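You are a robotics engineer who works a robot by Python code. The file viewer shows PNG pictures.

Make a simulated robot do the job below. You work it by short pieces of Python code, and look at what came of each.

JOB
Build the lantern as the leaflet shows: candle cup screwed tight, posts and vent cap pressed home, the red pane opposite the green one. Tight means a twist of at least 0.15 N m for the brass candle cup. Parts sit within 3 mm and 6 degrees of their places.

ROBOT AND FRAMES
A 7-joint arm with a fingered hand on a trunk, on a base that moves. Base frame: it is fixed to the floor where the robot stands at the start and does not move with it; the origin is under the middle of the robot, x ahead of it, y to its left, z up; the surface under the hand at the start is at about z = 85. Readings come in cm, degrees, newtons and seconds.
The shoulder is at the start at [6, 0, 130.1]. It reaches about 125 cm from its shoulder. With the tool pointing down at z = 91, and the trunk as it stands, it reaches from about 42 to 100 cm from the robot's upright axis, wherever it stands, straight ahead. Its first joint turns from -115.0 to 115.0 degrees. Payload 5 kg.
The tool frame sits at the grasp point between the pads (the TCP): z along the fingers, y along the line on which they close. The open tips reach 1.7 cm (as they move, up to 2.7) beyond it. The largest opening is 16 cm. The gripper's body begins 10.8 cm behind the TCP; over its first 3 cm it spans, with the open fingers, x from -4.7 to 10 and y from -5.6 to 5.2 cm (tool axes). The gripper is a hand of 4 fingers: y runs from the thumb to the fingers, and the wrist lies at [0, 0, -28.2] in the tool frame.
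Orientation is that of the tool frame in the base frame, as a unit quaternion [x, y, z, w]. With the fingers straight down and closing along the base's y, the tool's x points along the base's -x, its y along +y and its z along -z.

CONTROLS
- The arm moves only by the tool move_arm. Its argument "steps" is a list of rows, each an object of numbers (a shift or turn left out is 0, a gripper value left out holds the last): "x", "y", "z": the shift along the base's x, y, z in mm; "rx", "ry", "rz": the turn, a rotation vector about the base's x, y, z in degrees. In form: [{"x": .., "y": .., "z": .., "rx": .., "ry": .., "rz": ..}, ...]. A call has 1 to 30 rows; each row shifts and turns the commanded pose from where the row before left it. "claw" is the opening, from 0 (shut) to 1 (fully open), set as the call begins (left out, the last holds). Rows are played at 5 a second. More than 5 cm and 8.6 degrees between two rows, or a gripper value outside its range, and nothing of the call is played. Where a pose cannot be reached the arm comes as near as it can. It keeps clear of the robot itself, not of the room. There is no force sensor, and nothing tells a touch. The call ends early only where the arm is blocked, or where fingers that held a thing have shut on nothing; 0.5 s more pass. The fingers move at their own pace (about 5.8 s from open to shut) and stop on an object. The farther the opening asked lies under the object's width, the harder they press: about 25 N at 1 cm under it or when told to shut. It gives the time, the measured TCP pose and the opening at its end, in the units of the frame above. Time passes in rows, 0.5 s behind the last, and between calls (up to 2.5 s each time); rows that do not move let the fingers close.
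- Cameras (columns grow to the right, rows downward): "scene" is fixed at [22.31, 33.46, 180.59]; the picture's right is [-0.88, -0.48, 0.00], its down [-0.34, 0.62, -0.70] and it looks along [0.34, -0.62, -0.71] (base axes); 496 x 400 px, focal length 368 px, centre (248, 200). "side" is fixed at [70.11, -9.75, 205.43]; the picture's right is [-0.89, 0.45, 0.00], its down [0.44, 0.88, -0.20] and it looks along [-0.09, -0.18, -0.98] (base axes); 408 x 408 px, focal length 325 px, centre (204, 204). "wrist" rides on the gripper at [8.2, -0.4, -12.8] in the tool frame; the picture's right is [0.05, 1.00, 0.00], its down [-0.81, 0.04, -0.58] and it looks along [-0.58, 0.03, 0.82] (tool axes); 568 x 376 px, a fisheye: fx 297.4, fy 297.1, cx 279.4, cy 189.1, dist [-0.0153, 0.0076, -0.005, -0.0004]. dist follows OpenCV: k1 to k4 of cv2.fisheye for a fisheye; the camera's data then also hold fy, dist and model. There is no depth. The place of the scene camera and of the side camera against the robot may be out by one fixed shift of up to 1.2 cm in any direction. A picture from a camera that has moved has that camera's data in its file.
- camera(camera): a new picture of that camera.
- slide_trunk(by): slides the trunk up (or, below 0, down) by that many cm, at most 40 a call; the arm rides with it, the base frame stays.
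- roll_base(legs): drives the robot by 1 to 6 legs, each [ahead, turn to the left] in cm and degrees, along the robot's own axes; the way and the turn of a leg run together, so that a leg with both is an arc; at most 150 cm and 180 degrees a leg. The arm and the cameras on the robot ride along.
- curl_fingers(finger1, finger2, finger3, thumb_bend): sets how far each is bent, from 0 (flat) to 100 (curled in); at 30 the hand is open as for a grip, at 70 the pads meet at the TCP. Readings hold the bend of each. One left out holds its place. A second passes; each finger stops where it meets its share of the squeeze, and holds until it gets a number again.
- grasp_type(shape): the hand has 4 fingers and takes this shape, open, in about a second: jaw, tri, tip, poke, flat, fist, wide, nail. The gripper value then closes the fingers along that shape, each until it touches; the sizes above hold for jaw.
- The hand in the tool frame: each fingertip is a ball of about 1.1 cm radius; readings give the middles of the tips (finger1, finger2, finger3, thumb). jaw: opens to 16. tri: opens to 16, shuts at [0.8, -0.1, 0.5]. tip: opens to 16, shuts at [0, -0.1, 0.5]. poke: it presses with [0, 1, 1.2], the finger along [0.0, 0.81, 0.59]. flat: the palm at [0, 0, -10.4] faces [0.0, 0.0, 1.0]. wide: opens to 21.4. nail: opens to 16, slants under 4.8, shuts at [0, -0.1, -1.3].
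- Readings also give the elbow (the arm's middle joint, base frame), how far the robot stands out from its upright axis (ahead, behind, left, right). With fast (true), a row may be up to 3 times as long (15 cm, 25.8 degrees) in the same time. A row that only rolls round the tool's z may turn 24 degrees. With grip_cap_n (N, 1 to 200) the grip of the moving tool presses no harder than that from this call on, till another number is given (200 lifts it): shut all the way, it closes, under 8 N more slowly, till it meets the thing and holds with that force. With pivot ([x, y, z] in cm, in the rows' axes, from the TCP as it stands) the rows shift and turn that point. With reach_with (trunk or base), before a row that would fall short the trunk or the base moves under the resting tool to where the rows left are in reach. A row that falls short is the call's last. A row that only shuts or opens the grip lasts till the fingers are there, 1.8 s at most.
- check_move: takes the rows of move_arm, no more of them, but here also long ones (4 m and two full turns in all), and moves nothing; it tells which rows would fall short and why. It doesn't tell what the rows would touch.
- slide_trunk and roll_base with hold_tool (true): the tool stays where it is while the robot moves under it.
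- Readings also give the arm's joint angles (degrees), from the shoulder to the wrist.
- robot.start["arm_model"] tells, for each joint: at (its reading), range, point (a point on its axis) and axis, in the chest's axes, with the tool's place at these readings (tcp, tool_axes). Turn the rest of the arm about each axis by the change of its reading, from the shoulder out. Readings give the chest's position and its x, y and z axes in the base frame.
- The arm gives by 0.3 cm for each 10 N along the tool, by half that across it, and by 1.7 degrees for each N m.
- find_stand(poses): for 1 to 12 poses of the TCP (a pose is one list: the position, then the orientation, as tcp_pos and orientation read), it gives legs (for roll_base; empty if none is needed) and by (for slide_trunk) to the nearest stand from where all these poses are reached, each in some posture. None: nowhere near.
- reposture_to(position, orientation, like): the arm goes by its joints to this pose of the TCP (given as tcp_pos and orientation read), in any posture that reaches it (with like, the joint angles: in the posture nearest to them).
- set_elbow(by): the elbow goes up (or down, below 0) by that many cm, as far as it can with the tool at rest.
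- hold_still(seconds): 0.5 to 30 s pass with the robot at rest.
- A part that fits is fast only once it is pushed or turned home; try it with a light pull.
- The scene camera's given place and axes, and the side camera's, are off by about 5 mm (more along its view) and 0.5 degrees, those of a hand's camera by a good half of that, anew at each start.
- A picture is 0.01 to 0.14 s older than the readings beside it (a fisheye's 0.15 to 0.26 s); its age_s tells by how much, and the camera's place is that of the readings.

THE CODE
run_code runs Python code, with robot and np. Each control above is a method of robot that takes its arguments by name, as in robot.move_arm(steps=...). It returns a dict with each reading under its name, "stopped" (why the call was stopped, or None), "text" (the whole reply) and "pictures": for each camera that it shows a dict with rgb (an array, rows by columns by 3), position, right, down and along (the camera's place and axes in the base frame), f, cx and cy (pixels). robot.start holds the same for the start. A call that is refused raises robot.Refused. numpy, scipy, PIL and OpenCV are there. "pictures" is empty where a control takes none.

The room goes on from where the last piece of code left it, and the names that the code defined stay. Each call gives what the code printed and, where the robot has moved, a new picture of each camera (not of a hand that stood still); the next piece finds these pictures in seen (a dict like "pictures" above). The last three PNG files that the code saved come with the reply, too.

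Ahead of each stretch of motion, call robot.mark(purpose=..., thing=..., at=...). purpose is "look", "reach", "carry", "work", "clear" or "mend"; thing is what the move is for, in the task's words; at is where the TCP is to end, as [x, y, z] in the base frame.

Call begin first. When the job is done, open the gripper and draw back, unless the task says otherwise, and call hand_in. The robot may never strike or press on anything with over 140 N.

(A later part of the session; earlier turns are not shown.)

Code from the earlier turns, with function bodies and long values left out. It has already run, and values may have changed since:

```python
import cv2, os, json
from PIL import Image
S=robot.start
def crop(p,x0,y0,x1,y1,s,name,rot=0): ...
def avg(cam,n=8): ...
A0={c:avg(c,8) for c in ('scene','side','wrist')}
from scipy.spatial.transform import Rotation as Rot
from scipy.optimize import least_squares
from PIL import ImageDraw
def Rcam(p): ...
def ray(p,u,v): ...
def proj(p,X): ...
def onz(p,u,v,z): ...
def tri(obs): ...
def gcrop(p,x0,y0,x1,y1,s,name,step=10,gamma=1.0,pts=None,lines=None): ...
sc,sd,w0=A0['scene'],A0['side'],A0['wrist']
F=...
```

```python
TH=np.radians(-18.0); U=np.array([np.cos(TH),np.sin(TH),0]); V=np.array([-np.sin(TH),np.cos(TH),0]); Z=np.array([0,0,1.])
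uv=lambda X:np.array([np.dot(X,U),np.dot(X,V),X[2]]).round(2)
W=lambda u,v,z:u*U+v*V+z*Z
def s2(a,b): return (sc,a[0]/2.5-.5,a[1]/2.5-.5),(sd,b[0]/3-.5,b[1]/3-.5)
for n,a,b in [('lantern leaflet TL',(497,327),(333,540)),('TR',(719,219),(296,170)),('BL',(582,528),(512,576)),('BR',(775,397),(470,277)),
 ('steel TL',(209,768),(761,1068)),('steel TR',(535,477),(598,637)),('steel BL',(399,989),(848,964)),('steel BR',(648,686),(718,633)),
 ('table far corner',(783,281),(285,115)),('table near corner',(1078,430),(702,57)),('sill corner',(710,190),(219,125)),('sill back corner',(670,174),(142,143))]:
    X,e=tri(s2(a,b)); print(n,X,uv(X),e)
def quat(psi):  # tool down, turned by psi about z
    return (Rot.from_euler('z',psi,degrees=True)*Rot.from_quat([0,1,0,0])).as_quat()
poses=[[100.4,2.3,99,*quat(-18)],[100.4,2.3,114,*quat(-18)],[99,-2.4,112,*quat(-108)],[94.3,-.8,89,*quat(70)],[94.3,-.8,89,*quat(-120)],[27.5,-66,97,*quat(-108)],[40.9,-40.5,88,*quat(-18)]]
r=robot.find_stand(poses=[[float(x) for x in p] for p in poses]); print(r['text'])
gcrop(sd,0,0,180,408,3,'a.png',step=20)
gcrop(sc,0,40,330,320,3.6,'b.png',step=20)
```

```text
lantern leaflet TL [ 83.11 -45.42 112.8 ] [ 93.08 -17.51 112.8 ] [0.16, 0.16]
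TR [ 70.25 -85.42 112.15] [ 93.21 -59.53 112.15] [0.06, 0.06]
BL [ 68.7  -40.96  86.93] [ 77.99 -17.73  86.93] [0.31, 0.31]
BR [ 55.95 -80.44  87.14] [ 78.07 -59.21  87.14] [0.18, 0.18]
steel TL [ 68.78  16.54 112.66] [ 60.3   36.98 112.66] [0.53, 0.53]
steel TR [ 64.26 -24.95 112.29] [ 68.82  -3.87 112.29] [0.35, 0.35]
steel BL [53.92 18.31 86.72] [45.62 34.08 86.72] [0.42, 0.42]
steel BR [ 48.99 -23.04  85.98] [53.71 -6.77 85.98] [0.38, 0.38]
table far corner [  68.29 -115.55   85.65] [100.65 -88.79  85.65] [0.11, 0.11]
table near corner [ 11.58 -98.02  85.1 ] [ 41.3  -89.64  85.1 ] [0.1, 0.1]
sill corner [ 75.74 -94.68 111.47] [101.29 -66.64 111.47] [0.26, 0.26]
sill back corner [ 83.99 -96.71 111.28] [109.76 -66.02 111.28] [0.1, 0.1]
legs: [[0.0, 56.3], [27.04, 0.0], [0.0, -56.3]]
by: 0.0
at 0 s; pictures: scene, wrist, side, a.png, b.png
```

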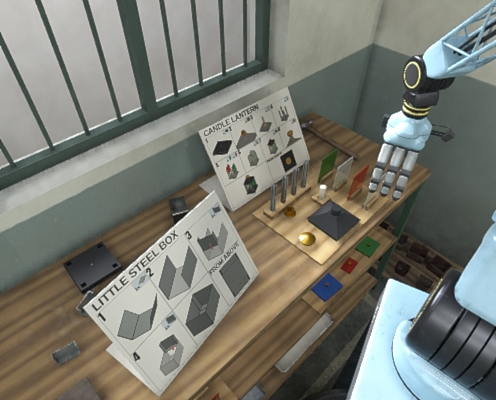

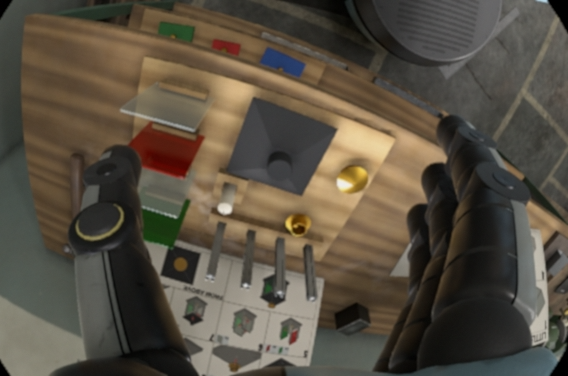

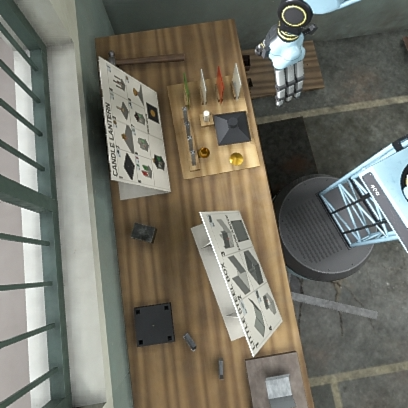

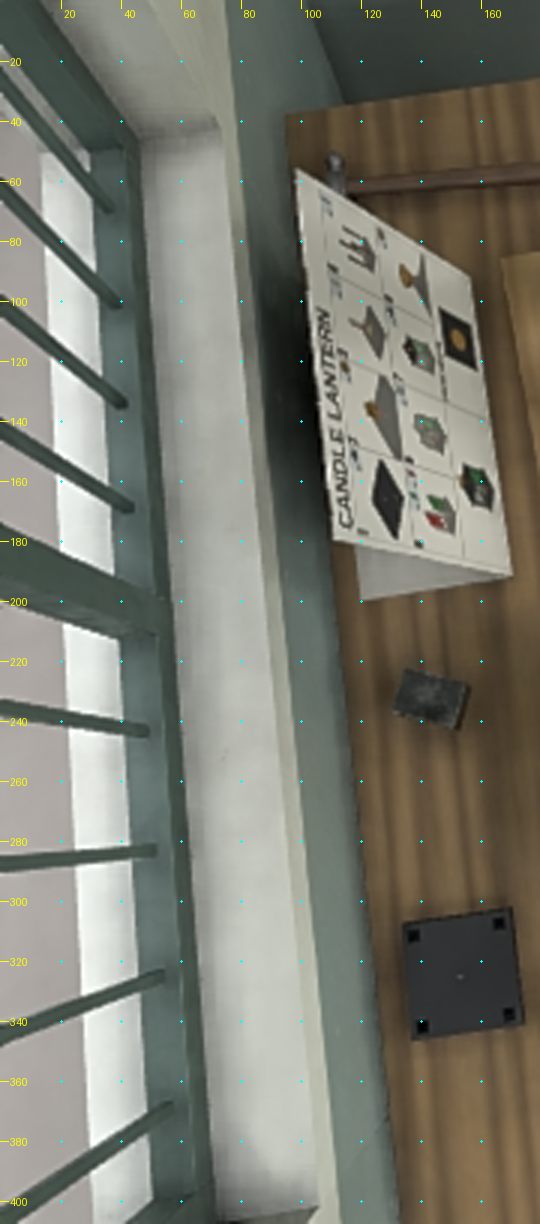

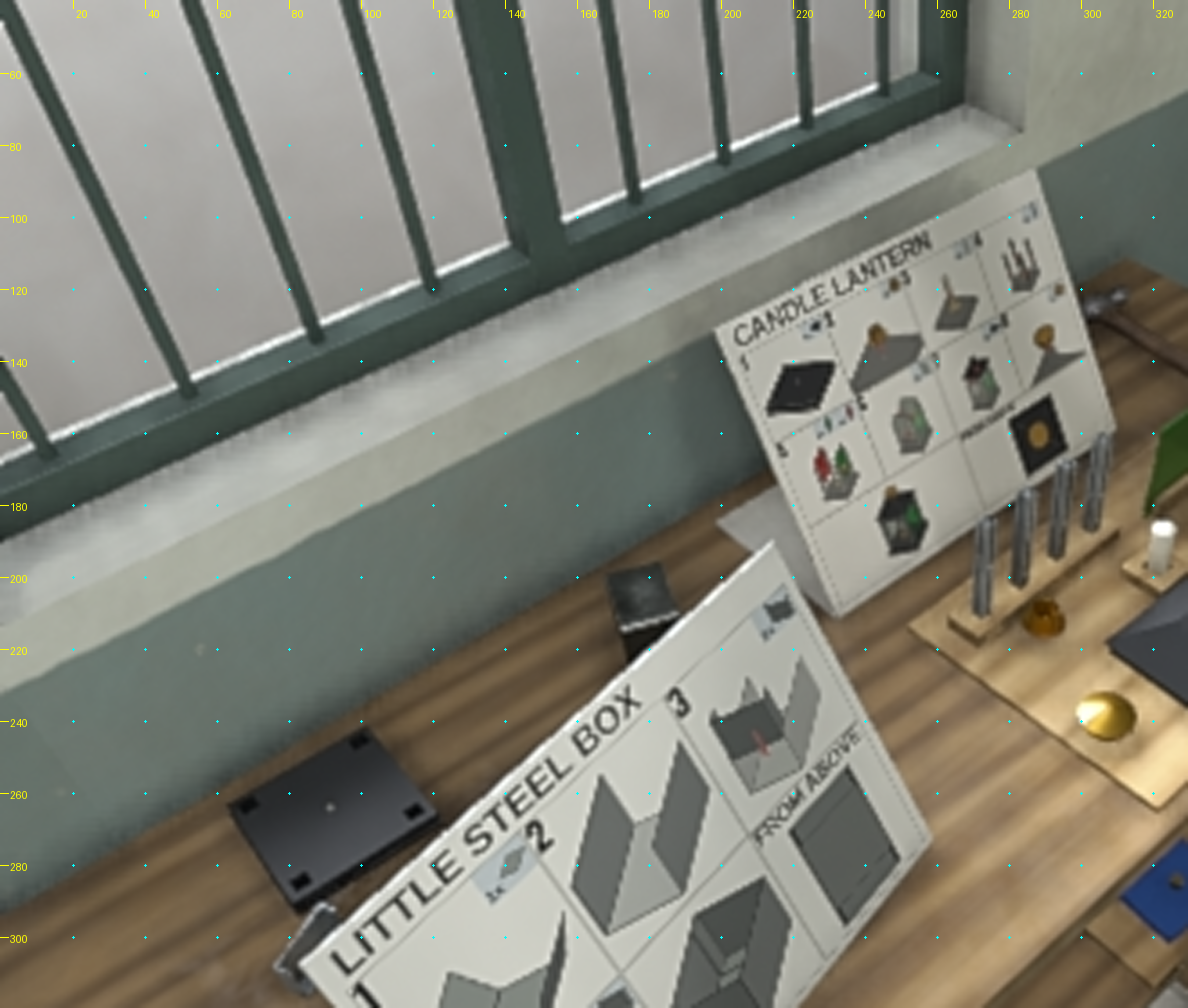

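```python
from scipy.interpolate import CubicSpline, PchipInterpolator
from scipy.spatial import cKDTree
for n,q,z in [('endpiece a',(186,333),89),('endpiece b',(194,349),89),('endpiece c',(183,336),89),('box',(136,223),90),('box',(156,229),90),('box',(151,242),90),('box',(131,236),90),('steel foot R',(191,228),85.5),('steel foot L',(232,340),85.5),('stud',(152.8,325.1),87.5),('h1',(137.4,311.5),87),('h2',(165.9,307.3),87),('h3',(169.2,337.5),87),('h4',(140.4,341.7),87),('sill',(101,330),111)]:
    print(n,uv(onz(sd,*q,z)))
R0=Rot.from_quat([0,1,0,0])
def Rpsi(psi): return Rot.from_euler('z',psi,degrees=True)*R0
def psi_of(R):
    m=R.as_matrix(); a=np.degrees(np.arctan2(-m[0,1],m[1,1])); return a
def patch(a,b,c,d,n=40):
    s=np.linspace(0,1,n)[:,None,None]; t=np.linspace(0,1,n)[None,:,None]
    a,b,c,d=[W(*x) for x in (a,b,c,d)]
    return ((a*(1-s)+b*s)*(1-t)+(d*(1-s)+c*s)*t).reshape(-1,3)
def boxpts(lo,hi,st=1.0):
    g=[np.linspace(l,h,max(2,int(np.ceil((h-l)/st))+1)) for l,h in zip(lo,hi)]
    Pn=np.stack(np.meshgrid(*g,indexing='ij'),-1).reshape(-1,3)
    m=(np.isclose(Pn,lo)|np.isclose(Pn,hi)).any(1); return Pn[m]
def uvbox(lo,hi): 
    b=boxpts(lo,hi); return b[:,:1]*U+b[:,1:2]*V+b[:,2:]*Z
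OBS={'steel leaflet':patch((60.3,37,112.7),(68.8,-3.9,112.7),(53.7,-6.8,86),(45.6,34.1,86)),
 'lantern leaflet':patch((93.1,-17.5,112.8),(93.2,-59.5,112.8),(78,-59.3,86),(78,-17.7,86)),
 'wall':patch((101,-80,85),(101,60,85),(101,60,111.5),(101,-80,111.5),100),
 'window':patch((109,-66,111),(109,60,111),(109,60,170),(109,-66,170),80),
 'box':uvbox((84.5,-9.5,85),(94.5,-1,90.5)),'endpiece':uvbox((76,31.5,85),(80.5,38.5,90)),
 'posts':uvbox((66.7,-43.8,86),(68.8,-25.8,100.6)),'panes':uvbox((46,-59.5,86),(66.5,-49,99.2))}
TREE={k:cKDTree(v) for k,v in OBS.items()}
def handpts(gap=16,tip=False,held=None):
    h=gap/2+2.4
    Ls=[boxpts((-5,-6,-17),(5,6,-9),1.5),boxpts((4,-3,-16),(11,2.5,-10.8),1.5),boxpts((-5.5,-5.5,-34),(5.5,5.5,-17),2),boxpts((-4.2,-h,-4),(4.2,h,1.7),1.5),boxpts((-4.2,-max(h,5),-9),(4.2,max(h,5),-4),1.5)]
    if tip: Ls.append(boxpts((-5,5,-12),(5,13.5,0),1.5))
    if held is not None: Ls.append(boxpts(*held))
    return np.concatenate(Ls)
def clearance(Ps,Rs,hp,skip=()):
    allp=np.concatenate([p+R.apply(hp) for p,R in zip(Ps,Rs)])
    return {k:round(float(t.query(allp)[0].min()),1) for k,t in TREE.items() if k not in skip}
class C: pass
C.p=np.array(S['tcp_pos'],float); C.psi=0.0; C.tilt=np.zeros(3); C.R=Rot.from_quat(S['orientation']); C.last=S
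VIEWS=[]; LOG=[]
def mkR(psi,tilt): return Rot.from_rotvec(np.radians(tilt))*Rpsi(psi)
def plan(wps,psi=None,tilt=None,vmax=4.5,wmax=8.0,blend=6.0,turn=(0,1),nmin=1,acc=1.6):
    pts=[C.p]+[np.asarray(w,float) for w in wps]
    dense=[pts[0]]
    for i in range(1,len(pts)-1):
        a,b,c=pts[i-1:i+2]; l1=np.linalg.norm(b-a); l2=np.linalg.norm(c-b)
        bl=blend[i-1] if np.ndim(blend) else blend
        r1=min(bl,l1*(.5 if i>1 else .9)); r2=min(bl,l2*(.5 if i<len(pts)-2 else .9))
        p0=b+(a-b)/l1*r1; p2=b+(c-b)/l2*r2
        for t in np.linspace(0,1,20): dense.append((1-t)**2*p0+2*t*(1-t)*b+t*t*p2)
    dense.append(pts[-1]); dense=np.array(dense)
    s=np.r_[0,np.cumsum(np.linalg.norm(np.diff(dense,axis=0),axis=1)+1e-9)]; L=s[-1]
    psi=C.psi if psi is None else psi; tilt=C.tilt if tilt is None else np.asarray(tilt,float)
    for n in range(nmin,200):
        k=np.arange(n)+.5; ramp=max(1,vmax/acc)
        w=np.minimum(1,np.minimum(k,n-k)/ramp); f=np.cumsum(w)/w.sum()
        Ps=np.stack([np.interp(f*L,s,dense[:,j]) for j in range(3)],1)
        g=np.clip((f-turn[0])/(turn[1]-turn[0]),0,1)
        ps=C.psi+(psi-C.psi)*g; ts=C.tilt+(tilt-C.tilt)*g[:,None]
        Rs=[mkR(a,b) for a,b in zip(ps,ts)]
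        dp=np.linalg.norm(np.diff(np.vstack([C.p,Ps]),axis=0),axis=1).max()
        dr=max(np.degrees((b*a.inv()).magnitude()) for a,b in zip([C.R]+Rs[:-1],Rs))
        if dp<=vmax and dr<=wmax and L*f[0]<=acc*.6+1e-9: break
    return dict(Ps=Ps,Rs=Rs,psis=ps,tilts=ts)
def rows_of(pl):
    rows=[];p,R=C.p,C.R
    for q,Q in zip(pl['Ps'],pl['Rs']):
        d=(q-p)*10; r=np.degrees((Q*R.inv()).as_rotvec())
        rows.append(dict(zip(('x','y','z','rx','ry','rz'),[round(float(a),4) for a in (*d,*r)]))); p,R=q,Q
    return rows
def report(r):
    R=Rot.from_quat(r['orientation']); e=np.degrees((R*C.R.inv()).as_rotvec())
    print('t',r['clock'],'stop',r['stopped'],'| tcp uv',uv(r['tcp_pos']),'cmd',uv(C.p),'err',uv(np.array(r['tcp_pos'])-C.p),'roterr(uvz)',uv(e),'psi',round(C.psi,1),'gap',r['finger_gap'],'q',r['joint angles'])
def keep(r):
    C.last=r; LOG.append(dict({k:v for k,v in r.items() if k!='pictures'},cp=C.p.copy(),cR=C.R))
def run(pl,claw=None,pad=0,**kw):
    rows=rows_of(pl)+[{'x':0}]*pad; n=len(pl['Ps'])
    for i in range(0,len(rows),30):
        a=dict(steps=rows[i:i+30],**kw)
        if claw is not None and i==0: a['claw']=claw
        r=robot.move_arm(**a); j=min(i+30,n)-1
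        C.p,C.R,C.psi,C.tilt=pl['Ps'][j].copy(),pl['Rs'][j],float(pl['psis'][j]),pl['tilts'][j].copy()
        keep(r); report(r)
        if r['stopped']: print(r['text']); raise RuntimeError('stopped')
    return r
def snap(n=4):
    p=avg('wrist',n); p['rd']={k:v for k,v in C.last.items() if k!='pictures'}; p['cp']=C.p.copy(); p['cR']=C.R
    VIEWS.append(p); R=Rot.from_quat(C.last['orientation'])
    print('view',len(VIEWS)-1,'cam in tool',R.inv().apply(p['position']-np.array(C.last['tcp_pos'])).round(2),R.inv().apply(p['along']).round(4))
    return p
def mark(purpose,thing,at): robot.mark(purpose=purpose,thing=thing,at=[round(float(a),2) for a in at])
w0['rd']={k:v for k,v in S.items() if k!='pictures'}; w0['cp']=C.p.copy(); w0['cR']=C.R; VIEWS.append(w0)
pl=plan([W(80,-18,118),W(88,22,111),W(89.5,28,102)],psi=-18.6,blend=[25,8],vmax=4.8)
print(len(pl['Ps']),clearance(pl['Ps'],pl['Rs'],handpts()))
print(robot.check_move(steps=rows_of(pl))['text'])
```

```text
endpiece a [78.89 32.17 89.  ]
endpiece b [76.96 37.59 89.  ]
endpiece c [80.03 32.96 89.  ]
box [91.27 -7.57 90.  ]
box [84.45 -4.34 90.  ]
box [ 8.677e+01 -2.000e-02  9.000e+01]
box [93.54 -3.21 90.  ]
steel foot R [72.15 -3.39 85.5 ]
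steel foot L [63.71 37.46 85.5 ]
stud [89.95 28.14 87.5 ]
h1 [94.8  22.92 87.  ]
h2 [84.8  23.04 87.  ]
h3 [84.96 33.07 87.  ]
h4 [94.88 32.92 87.  ]
sill [100.14  24.11 111.  ]
24 {'steel leaflet': 3.5, 'lantern leaflet': 6.1, 'wall': 6.5, 'window': 14.0, 'box': 20.7, 'endpiece': 11.4, 'posts': 13.5, 'panes': 12.6}
every row is in reach
fingertips at the last pose, as now bent (base frame): [[93.9, 8.7, 101.5], [96.7, 7.7, 101.5], [99.6, 6.8, 101.5], [90.9, -9.5, 101.7]]
at 0 s; pictures: scene, wrist, side
```

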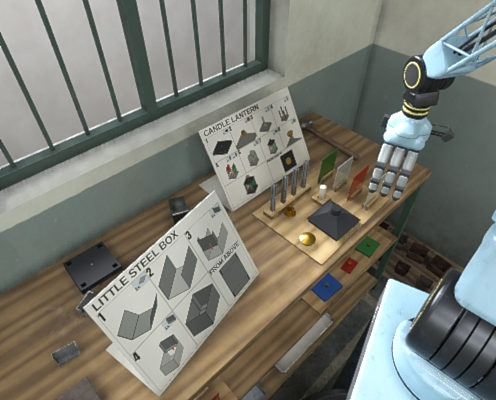

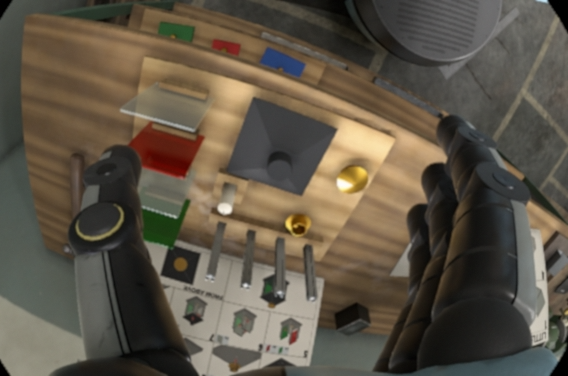

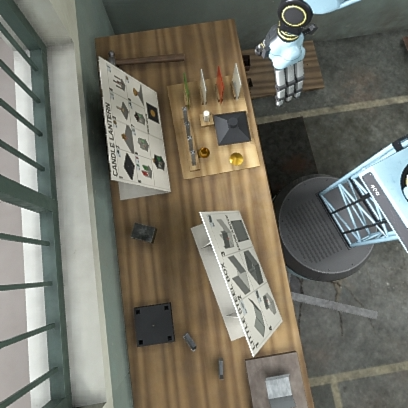

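```python
mark('reach','lantern base',W(90,28,87.5))
pl=plan([W(63,-31,118.5)],psi=-14,vmax=4.8)
print(len(pl['Ps']),clearance(pl['Ps'],pl['Rs'],handpts()))
r=run(pl); print(r['text'])
p=snap(6)
crop(p,0,0,568,376,2.2,'a.png',rot=2)
crop(p,60,100,420,376,3.6,'b.png',rot=2)
```

```text
9 {'steel leaflet': 17.1, 'lantern leaflet': 23.9, 'wall': 33.5, 'window': 40.1, 'box': 33.7, 'endpiece': 59.1, 'posts': 15.5, 'panes': 12.7}
t 2.9 stop None | tcp uv [ 62.98 -30.82 118.5 ] cmd [ 63.  -31.  118.5] err [-0.02  0.18  0.  ] roterr(uvz) [0.2  0.16 0.11] psi -14.0 gap 16.01 q [72.0, 30.9, 33.3, 101.5, -20.9, 53.7, -106.0]
clock: 2.9
tcp_pos: [50.37, -48.77, 118.5]
orientation: [0.121, 0.993, 0.002, -0.001]
finger_gap: 16.01
shape: jaw
bend: [30.0, 30.0, 30.0, 30.0]
fingertips: [[3.0, 9.06, 0.62], [-0.02, 9.01, 0.59], [-2.97, 8.95, 0.6], [-0.04, -9.21, 0.34]]
joint angles: [72.0, 30.9, 33.3, 101.5, -20.9, 53.7, -106.0]
elbow: [17.3, -26.79, 171.23]
joints allow a turn about the tool's z of: [340.0, -100.0]
trunk travel left (down, up): [-65.6, 33.4]
robot x, y, heading: [-0.14, -0.02, -0.2]
stands out: [57.2, 31.0, 35.0, 59.6]
chest position: [-0.02, -1.08, 130.19]
chest axes: [[1.0, 0.0001, 0.0002], [-0.0001, 1.0, 0.0075], [-0.0002, -0.0075, 1.0]]
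view 1 cam in tool [  7.98  -0.29 -13.02] [-0.5754  0.0294  0.8173]
at 3 s; pictures: scene, wrist, side, a.png, b.png
```

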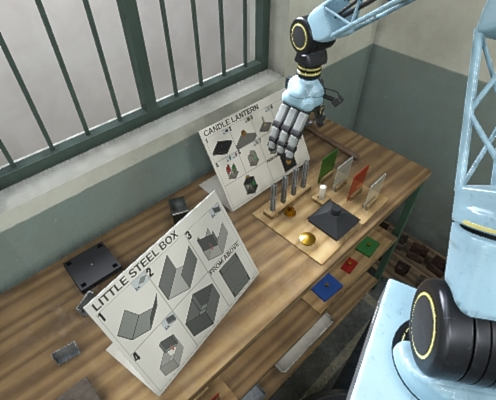

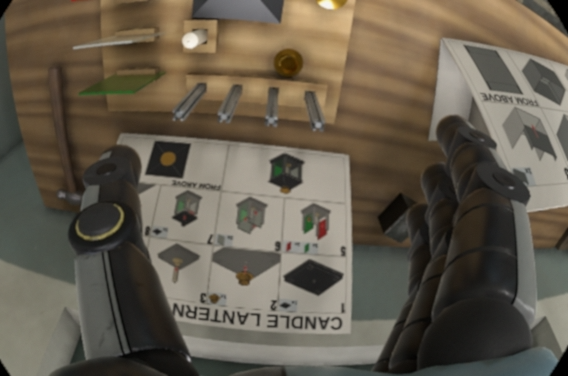

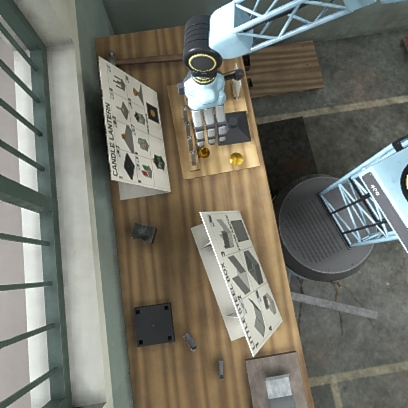

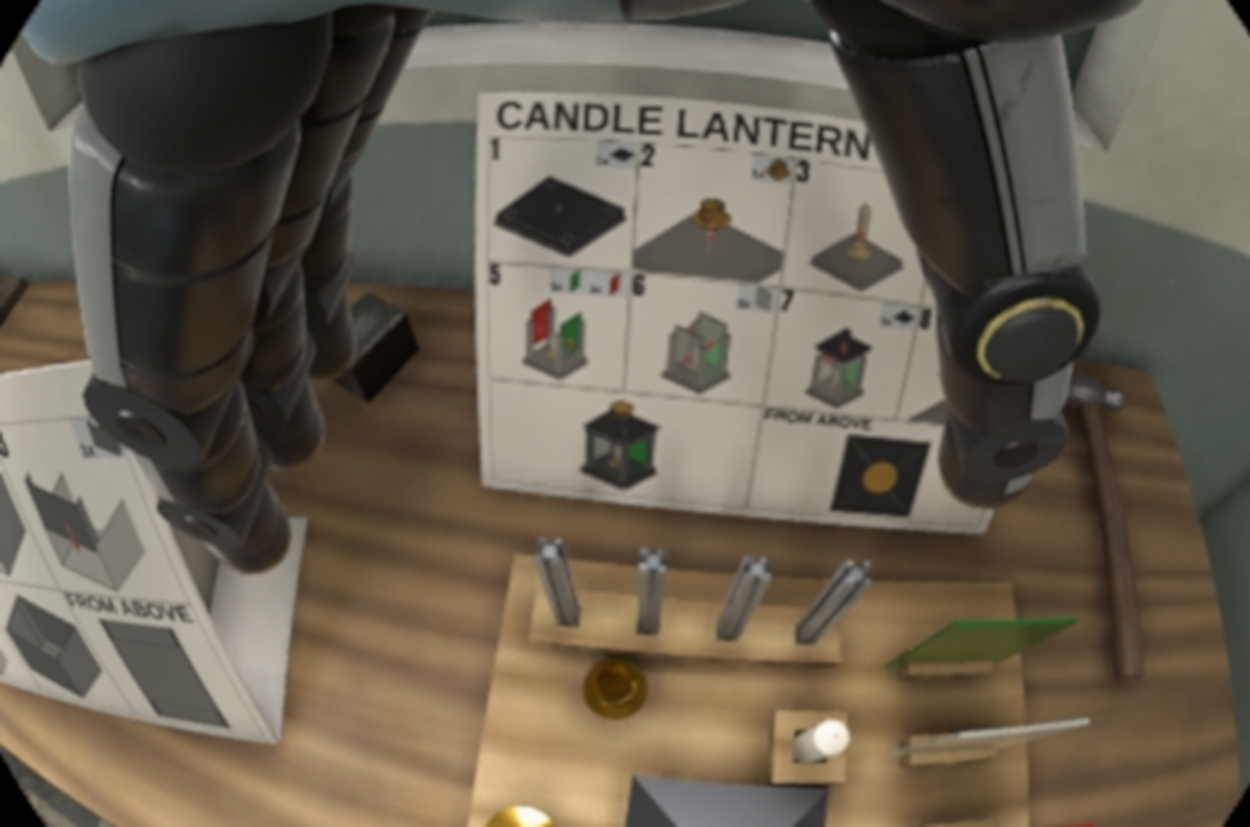

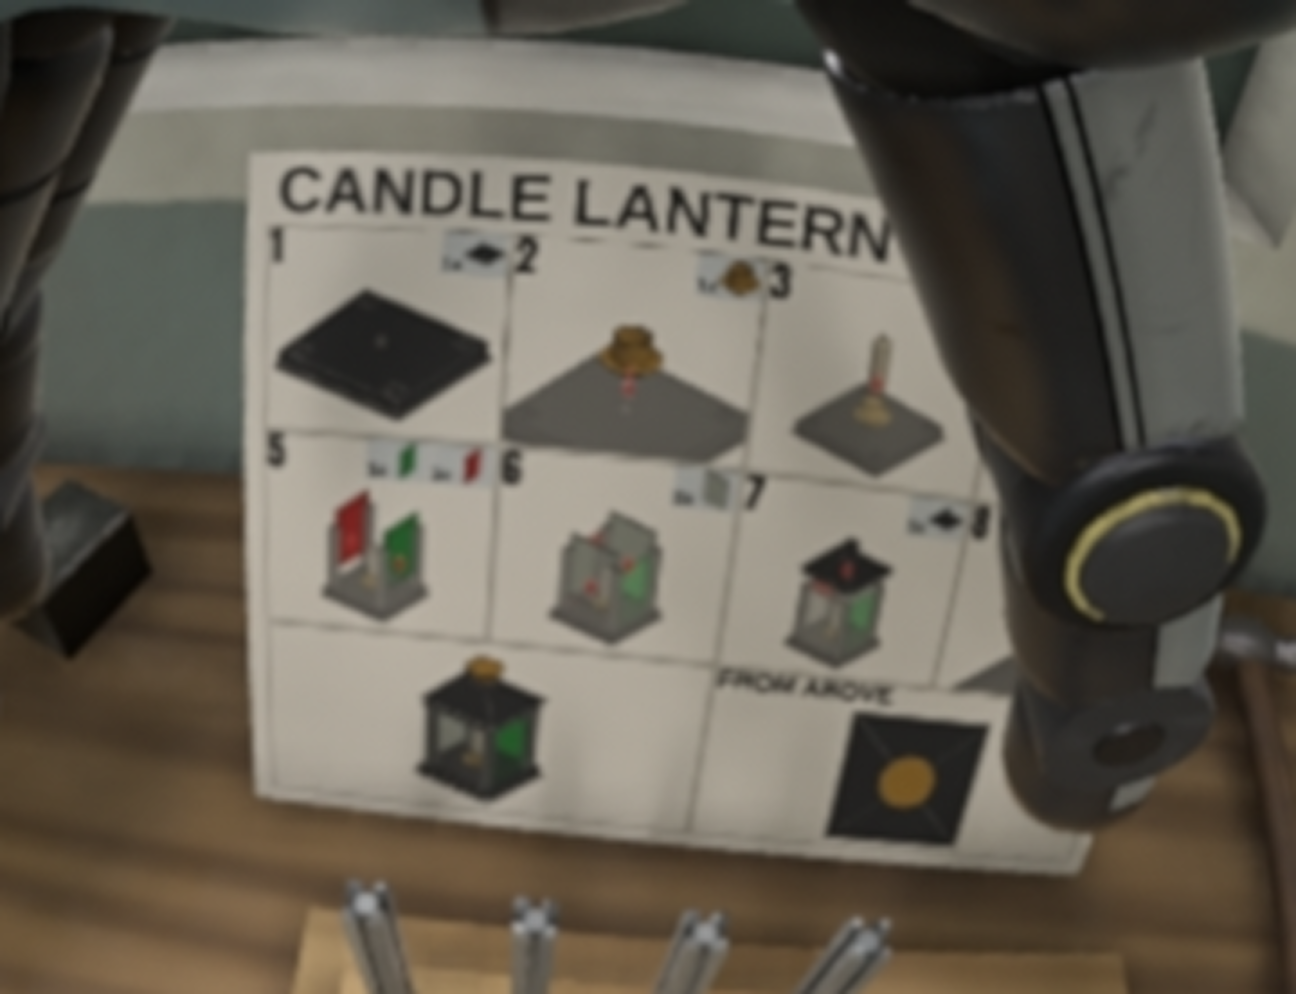

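```python
pl=plan([W(84,-12,118.5),W(88,20,111),W(89.5,28,100)],psi=-18.6,blend=[18,10],vmax=4.8)
print(len(pl['Ps']),clearance(pl['Ps'],pl['Rs'],handpts()))
r=run(pl)
p=snap(6)
gcrop(p,0,0,568,376,2.2,'a.png',step=20,gamma=.7)
```

```text
19 {'steel leaflet': 6.1, 'lantern leaflet': 5.6, 'wall': 6.5, 'window': 14.0, 'box': 19.6, 'endpiece': 9.6, 'posts': 16.2, 'panes': 19.3}
t 7.2 stop None | tcp uv [ 89.53  28.15 100.31] cmd [ 89.5  28.  100. ] err [0.03 0.15 0.31] roterr(uvz) [ 0.02 -0.11  0.07] psi -18.6 gap 16.01 q [12.3, 65.5, 26.8, 59.1, -28.3, 61.1, -57.3]
view 2 cam in tool [  8.18  -0.3  -12.87] [-0.5746  0.0289  0.8178]
at 7 s; pictures: scene, wrist, side, a.png
```

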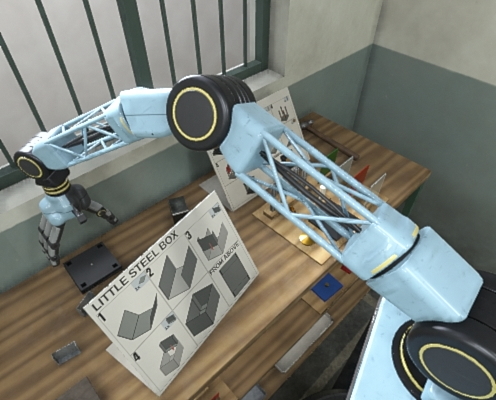

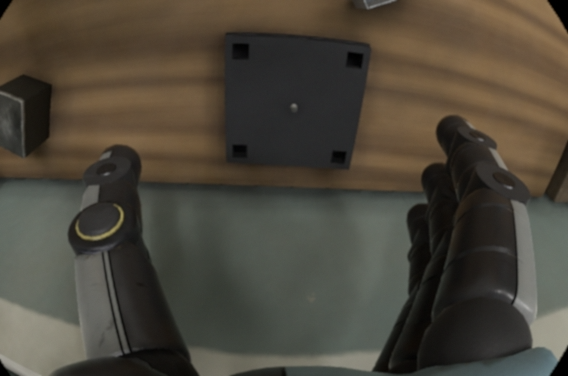

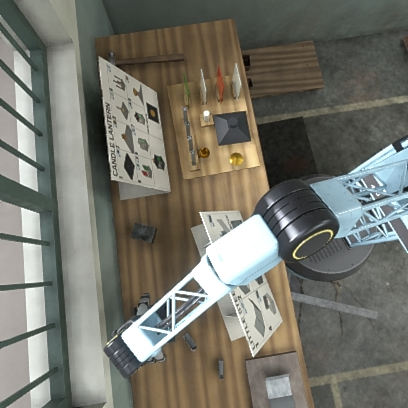

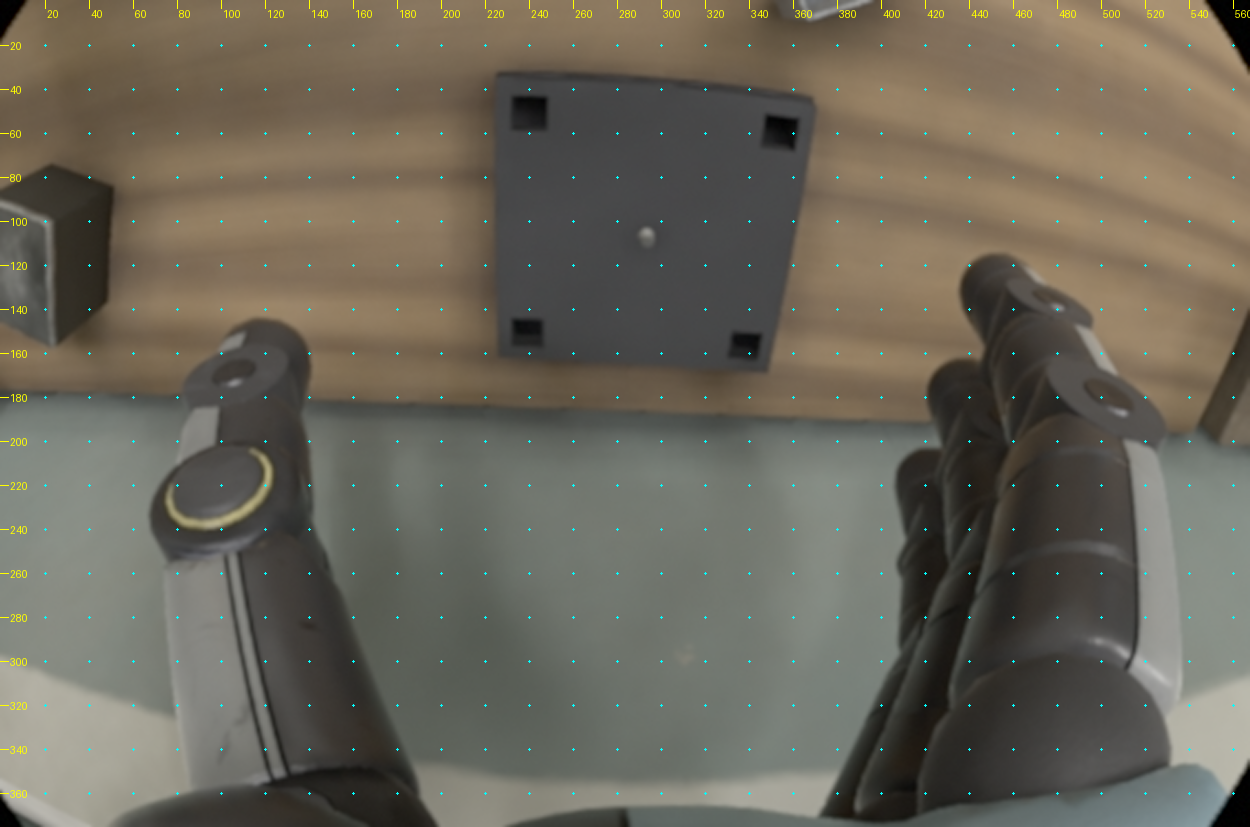

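```python
gcrop(VIEWS[2],215,22,380,178,7,'a.png',step=10,gamma=.6)
gcrop(VIEWS[1],160,0,360,140,6,'b.png',step=10)
gcrop(VIEWS[1],60,0,220,130,7,'c.png',step=10)
```

```text
at 7 s; pictures: a.png, b.png, c.png
```

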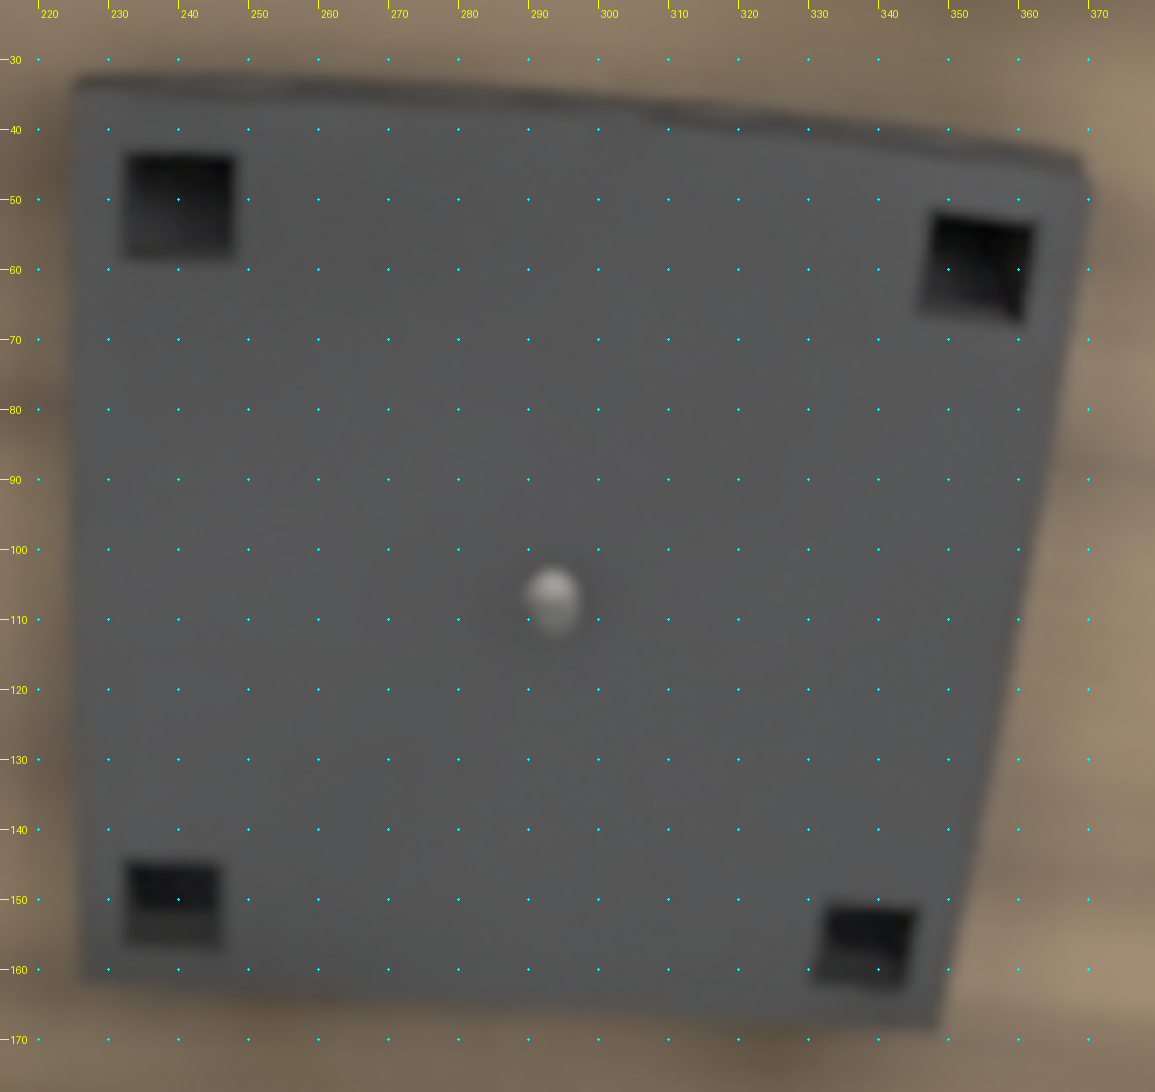

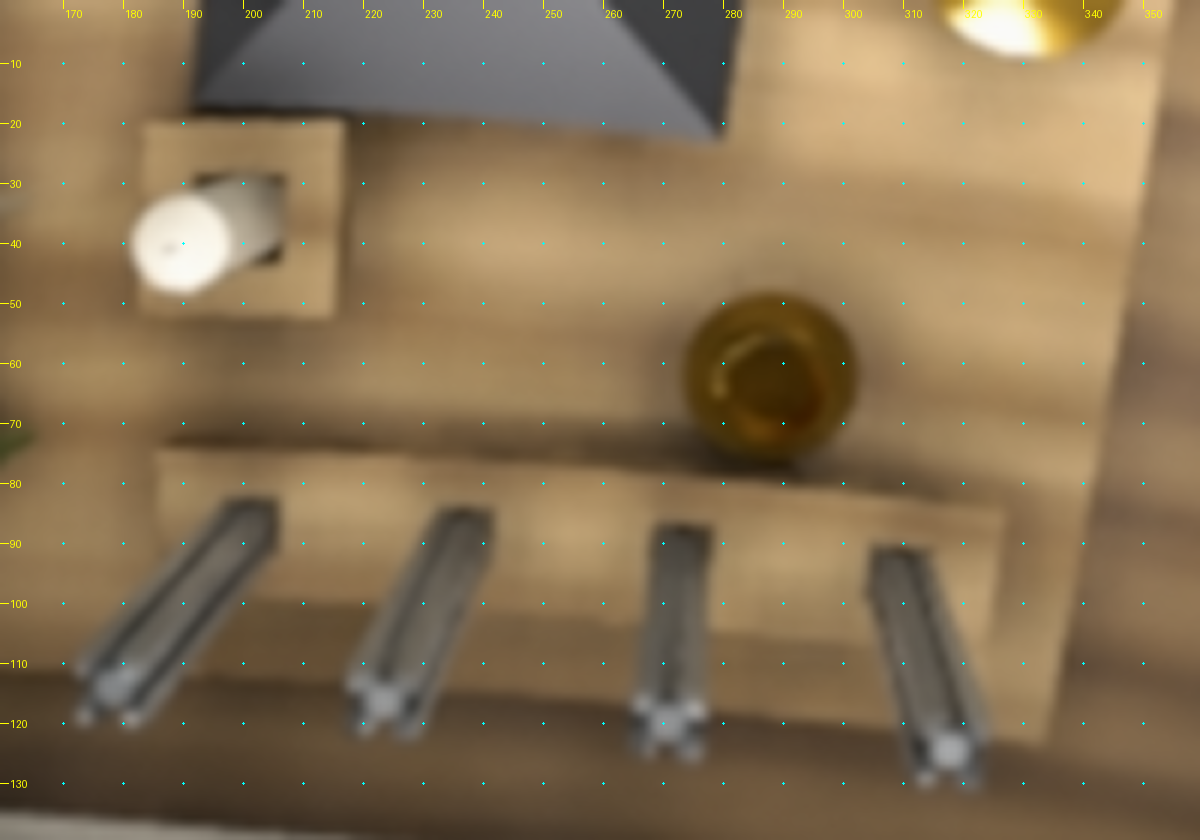

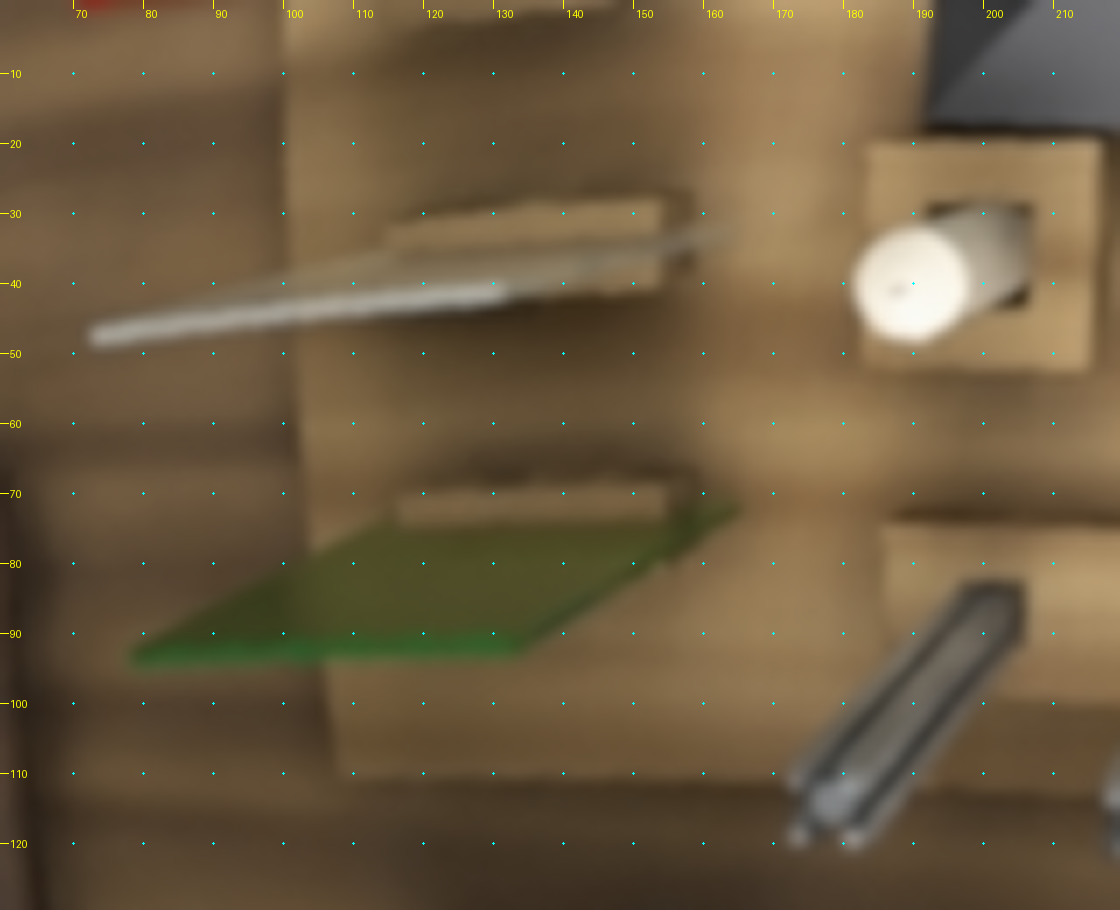

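```python
OB={}
for k,v in F.items():
    OB[k]={c:q for c,q in zip(('sc','sd',0),v) if q}
OB['trayBR']={'sd':(166.6,86.1)}
def add(view,**kw):
    for k,q in kw.items(): OB.setdefault(k,{})[view]=q
add(1,p1=(317.3,124.3),p2=(270.7,119.8),p3=(223.7,116.7),p4=(178.5,114),candle=(189.7,40),roofBL=(279.8,23),roofBR=(191.7,17),trayBL=(333.8,123),cup=(288,63.7),c1L=(131.9,41.4),c1R=(72.2,47.6),gL=(134.1,91.6),gR=(78.1,93.4),trayBR=(108.1,110.6))
add(2,h2=(240.1,51.1),h3=(354.2,59.8),h1=(239.2,150.75),h4=(338,156.6),stud=(293.7,107.8))
for v in VIEWS:
    print(v['cR'].inv().apply(v['position']-v['cp']).round(2), np.degrees((v['cR'].inv()*Rot.from_matrix(Rcam(v))).as_rotvec()).round(2))
HE_t=np.array([8.2,-0.4,-12.8]); HE_R=Rot.concatenate([Rot.from_quat(v['rd']['orientation']).inv()*Rot.from_matrix(Rcam(v)) for v in VIEWS]).mean()
def setpose(p,t,R):
    q=dict(p); M=R.as_matrix(); q['position']=np.array(t); q['right'],q['down'],q['along']=M[:,0],M[:,1],M[:,2]; return q
def toolpose(v):
    Rc=Rot.from_matrix(Rcam(v))*HE_R.inv(); Rr=Rot.from_quat(v['rd']['orientation'])
    R=Rot.concatenate([Rc,Rr]).mean()
    return (v['position']-R.apply(HE_t)+np.array(v['rd']['tcp_pos']))/2,R
def bundle(verbose=True):
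    names=[k for k in OB if len(OB[k])>1]; vs=sorted({c for k in names for c in OB[k] if not isinstance(c,str)})
    base={'sc':sc,'sd':sd}; tp={i:toolpose(VIEWS[i]) for i in vs}
    def cams(x):
        o={}
        for j,c in enumerate(('sc','sd')):
            o[c]=setpose(base[c],base[c]['position']+x[6*j:6*j+3],Rot.from_rotvec(np.radians(x[6*j+3:6*j+6]))*Rot.from_matrix(Rcam(base[c])))
        for j,i in enumerate(vs):
            t,R=tp[i]; y=x[18+6*j:24+6*j]; R=Rot.from_rotvec(np.radians(y[3:]))*R; t=t+y[:3]
            o[i]=setpose(VIEWS[i],t+R.apply(HE_t+x[12:15]),R*Rot.from_rotvec(np.radians(x[15:18]))*HE_R)
        return o
    n0=18+6*len(vs); c0=cams(np.zeros(n0))
    X0=np.array([tri([(c0[c],*q) for c,q in OB[k].items()])[0] for k in names])
    sig=np.r_[[.9]*3,[.5]*3,[.9]*3,[.5]*3,[.25]*3,[.3]*3,([.08]*3+[.12]*3)*len(vs)]
    idx={c:[i for i,k in enumerate(names) if c in OB[k]] for c in c0}; ob={c:np.array([OB[names[i]][c] for i in idx[c]]) for c in c0}
    def res(x):
        c=cams(x); X=x[n0:].reshape(-1,3)
        return np.concatenate([x[:n0]/sig]+[((proj(c[k],X[idx[k]])-ob[k])/.4).ravel() for k in c])
    s=least_squares(res,np.r_[np.zeros(n0),X0.ravel()],loss='soft_l1',f_scale=2)
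    x=s.x; X=x[n0:].reshape(-1,3); sd_=np.sqrt(np.diag(np.linalg.inv(s.jac.T@s.jac)))
    if verbose:
        print('rms px',(.4*np.sqrt(np.mean(s.fun[n0:]**2))).round(2)); print(x[:n0].reshape(-1,6).round(2)); print('he sd',sd_[12:18].round(2))
        for i,k in enumerate(names): print(k,uv(X[i]),sd_[n0+3*i:n0+3*i+3].round(2))
    return cams(x),dict(zip(names,X)),x[12:18]
np.set_printoptions(suppress=True,linewidth=160)
CAM,PT,he=bundle()
zt=np.mean([PT[k][2] for k in('h1','h2','h3','h4')])
for q in [(225,34.5),(370.6,47.5),(348.4,169),(226,161.5),(232.1,43.2),(248.4,43.6),(248.2,58.9),(231.8,58.6)]: print(uv(onz(CAM[2],*q,zt)))
print('wall',uv(onz(CAM[2],280,185,85)))
```

```text
[  8.25  -0.37 -13.14] [-28.42 -26.66  84.1 ]
[  7.96  -0.17 -13.04] [-28.1  -26.39  83.96]
[  8.18  -0.17 -13.16] [-28.11 -26.69  84.05]
rms px 0.21
[[ 0.39  0.35 -0.23  0.35  0.07 -0.26]
 [ 0.45  1.5  -0.02 -0.15 -0.22 -0.43]
 [-0.1  -0.25 -0.02  0.14 -0.03 -0.08]
 [ 0.04  0.07 -0.02  0.03 -0.03  0.06]
 [-0.03 -0.13  0.03 -0.05  0.03 -0.03]
 [-0.02  0.03 -0.    0.02  0.01 -0.01]]
he sd [0.23 0.26 0.24 0.24 0.2  0.15]
trayBL [ 72.4  -20.9   85.97] [0.27 0.31 0.34]
trayFL [ 42.8  -21.81  85.6 ] [0.29 0.36 0.43]
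trayFR [ 43.8  -61.59  85.93] [0.28 0.38 0.48]
roofBL [ 57.28 -31.8   87.43] [0.27 0.3  0.3 ]
roofFL [ 44.59 -31.62  87.27] [0.27 0.31 0.31]
roofFR [ 44.41 -44.41  87.29] [0.27 0.31 0.33]
roofBR [ 57.23 -44.63  87.3 ] [0.27 0.3  0.31]
chim [ 50.94 -38.1   92.81] [0.27 0.29 0.3 ]
candle [ 60.16 -43.23  92.63] [0.26 0.29 0.3 ]
p1 [ 67.72 -26.09  99.43] [0.25 0.28 0.29]
p2 [ 67.89 -31.55  99.46] [0.25 0.28 0.29]
p3 [ 68.1  -37.03  99.36] [0.25 0.28 0.29]
p4 [ 68.15 -42.54  99.44] [0.25 0.28 0.29]
cap [ 51.68 -25.34  88.53] [0.27 0.31 0.31]
cup [ 63.04 -29.93  89.09] [0.26 0.3  0.3 ]
gL [ 65.99 -49.02  97.94] [0.26 0.28 0.3 ]
gR [ 66.14 -57.89  98.12] [0.26 0.41 0.44]
c1L [ 59.55 -49.17  97.88] [0.26 0.28 0.29]
c1R [ 59.74 -58.37  97.89] [0.27 0.4  0.45]
rL [ 52.94 -49.28  98.01] [0.27 0.28 0.3 ]
rR [ 53.16 -58.57  97.67] [0.28 0.41 0.43]
c2L [ 46.45 -49.41  98.18] [0.27 0.29 0.34]
c2R [ 46.69 -58.51  98.11] [0.27 0.32 0.37]
stud [90.65 29.33 86.97] [0.29 0.29 0.46]
h1 [95.39 24.18 87.  ] [0.31 0.31 0.44]
h2 [85.45 24.36 86.86] [0.27 0.3  0.39]
h3 [85.6  34.39 87.02] [0.28 0.3  0.38]
h4 [95.53 34.15 87.11] [0.33 0.3  0.43]
trayBR [ 73.51 -60.74  86.03] [0.28 0.51 0.64]
[83.91 23.05 87.  ]
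[84.27 35.76 87.  ]
[97.   35.51 87.  ]
[96.68 22.78 87.  ]
[84.71 23.67 87.  ]
[84.75 25.08 87.  ]
[86.14 25.09 87.  ]
[86.12 23.64 87.  ]
wall [100.74  28.5   85.  ]
at 7 s; pictures: none, as the robot has not moved
```

```python
mark('reach','lantern base',W(90.45,29.3,87.8))
pl=plan([W(90.45,29.35,94),W(90.45,29.35,88.6)],psi=-19.0,blend=4,vmax=3,acc=1.2)
print(len(pl['Ps']),clearance(pl['Ps'],pl['Rs'],handpts()))
r=run(pl)
p=snap(6)
gcrop(p,0,0,568,376,2.2,'a.png',step=20,gamma=.7)
gcrop(p,150,60,440,280,4.4,'b.png',step=10,gamma=.6)
```

```text
7 {'steel leaflet': 15.5, 'lantern leaflet': 35.2, 'wall': 5.0, 'window': 13.0, 'box': 19.8, 'endpiece': 5.8, 'posts': 46.6, 'panes': 69.3}
t 9.0 stop None | tcp uv [90.42 29.41 88.9 ] cmd [90.45 29.35 88.6 ] err [-0.03  0.06  0.3 ] roterr(uvz) [ 0.1   0.13 -0.  ] psi -19.0 gap 16.01 q [9.7, 75.7, 24.6, 51.8, -28.8, 57.6, -57.7]
view 3 cam in tool [  8.18  -0.39 -12.92] [-0.5749  0.0283  0.8177]
at 9 s; pictures: scene, wrist, side, a.png, b.png
```

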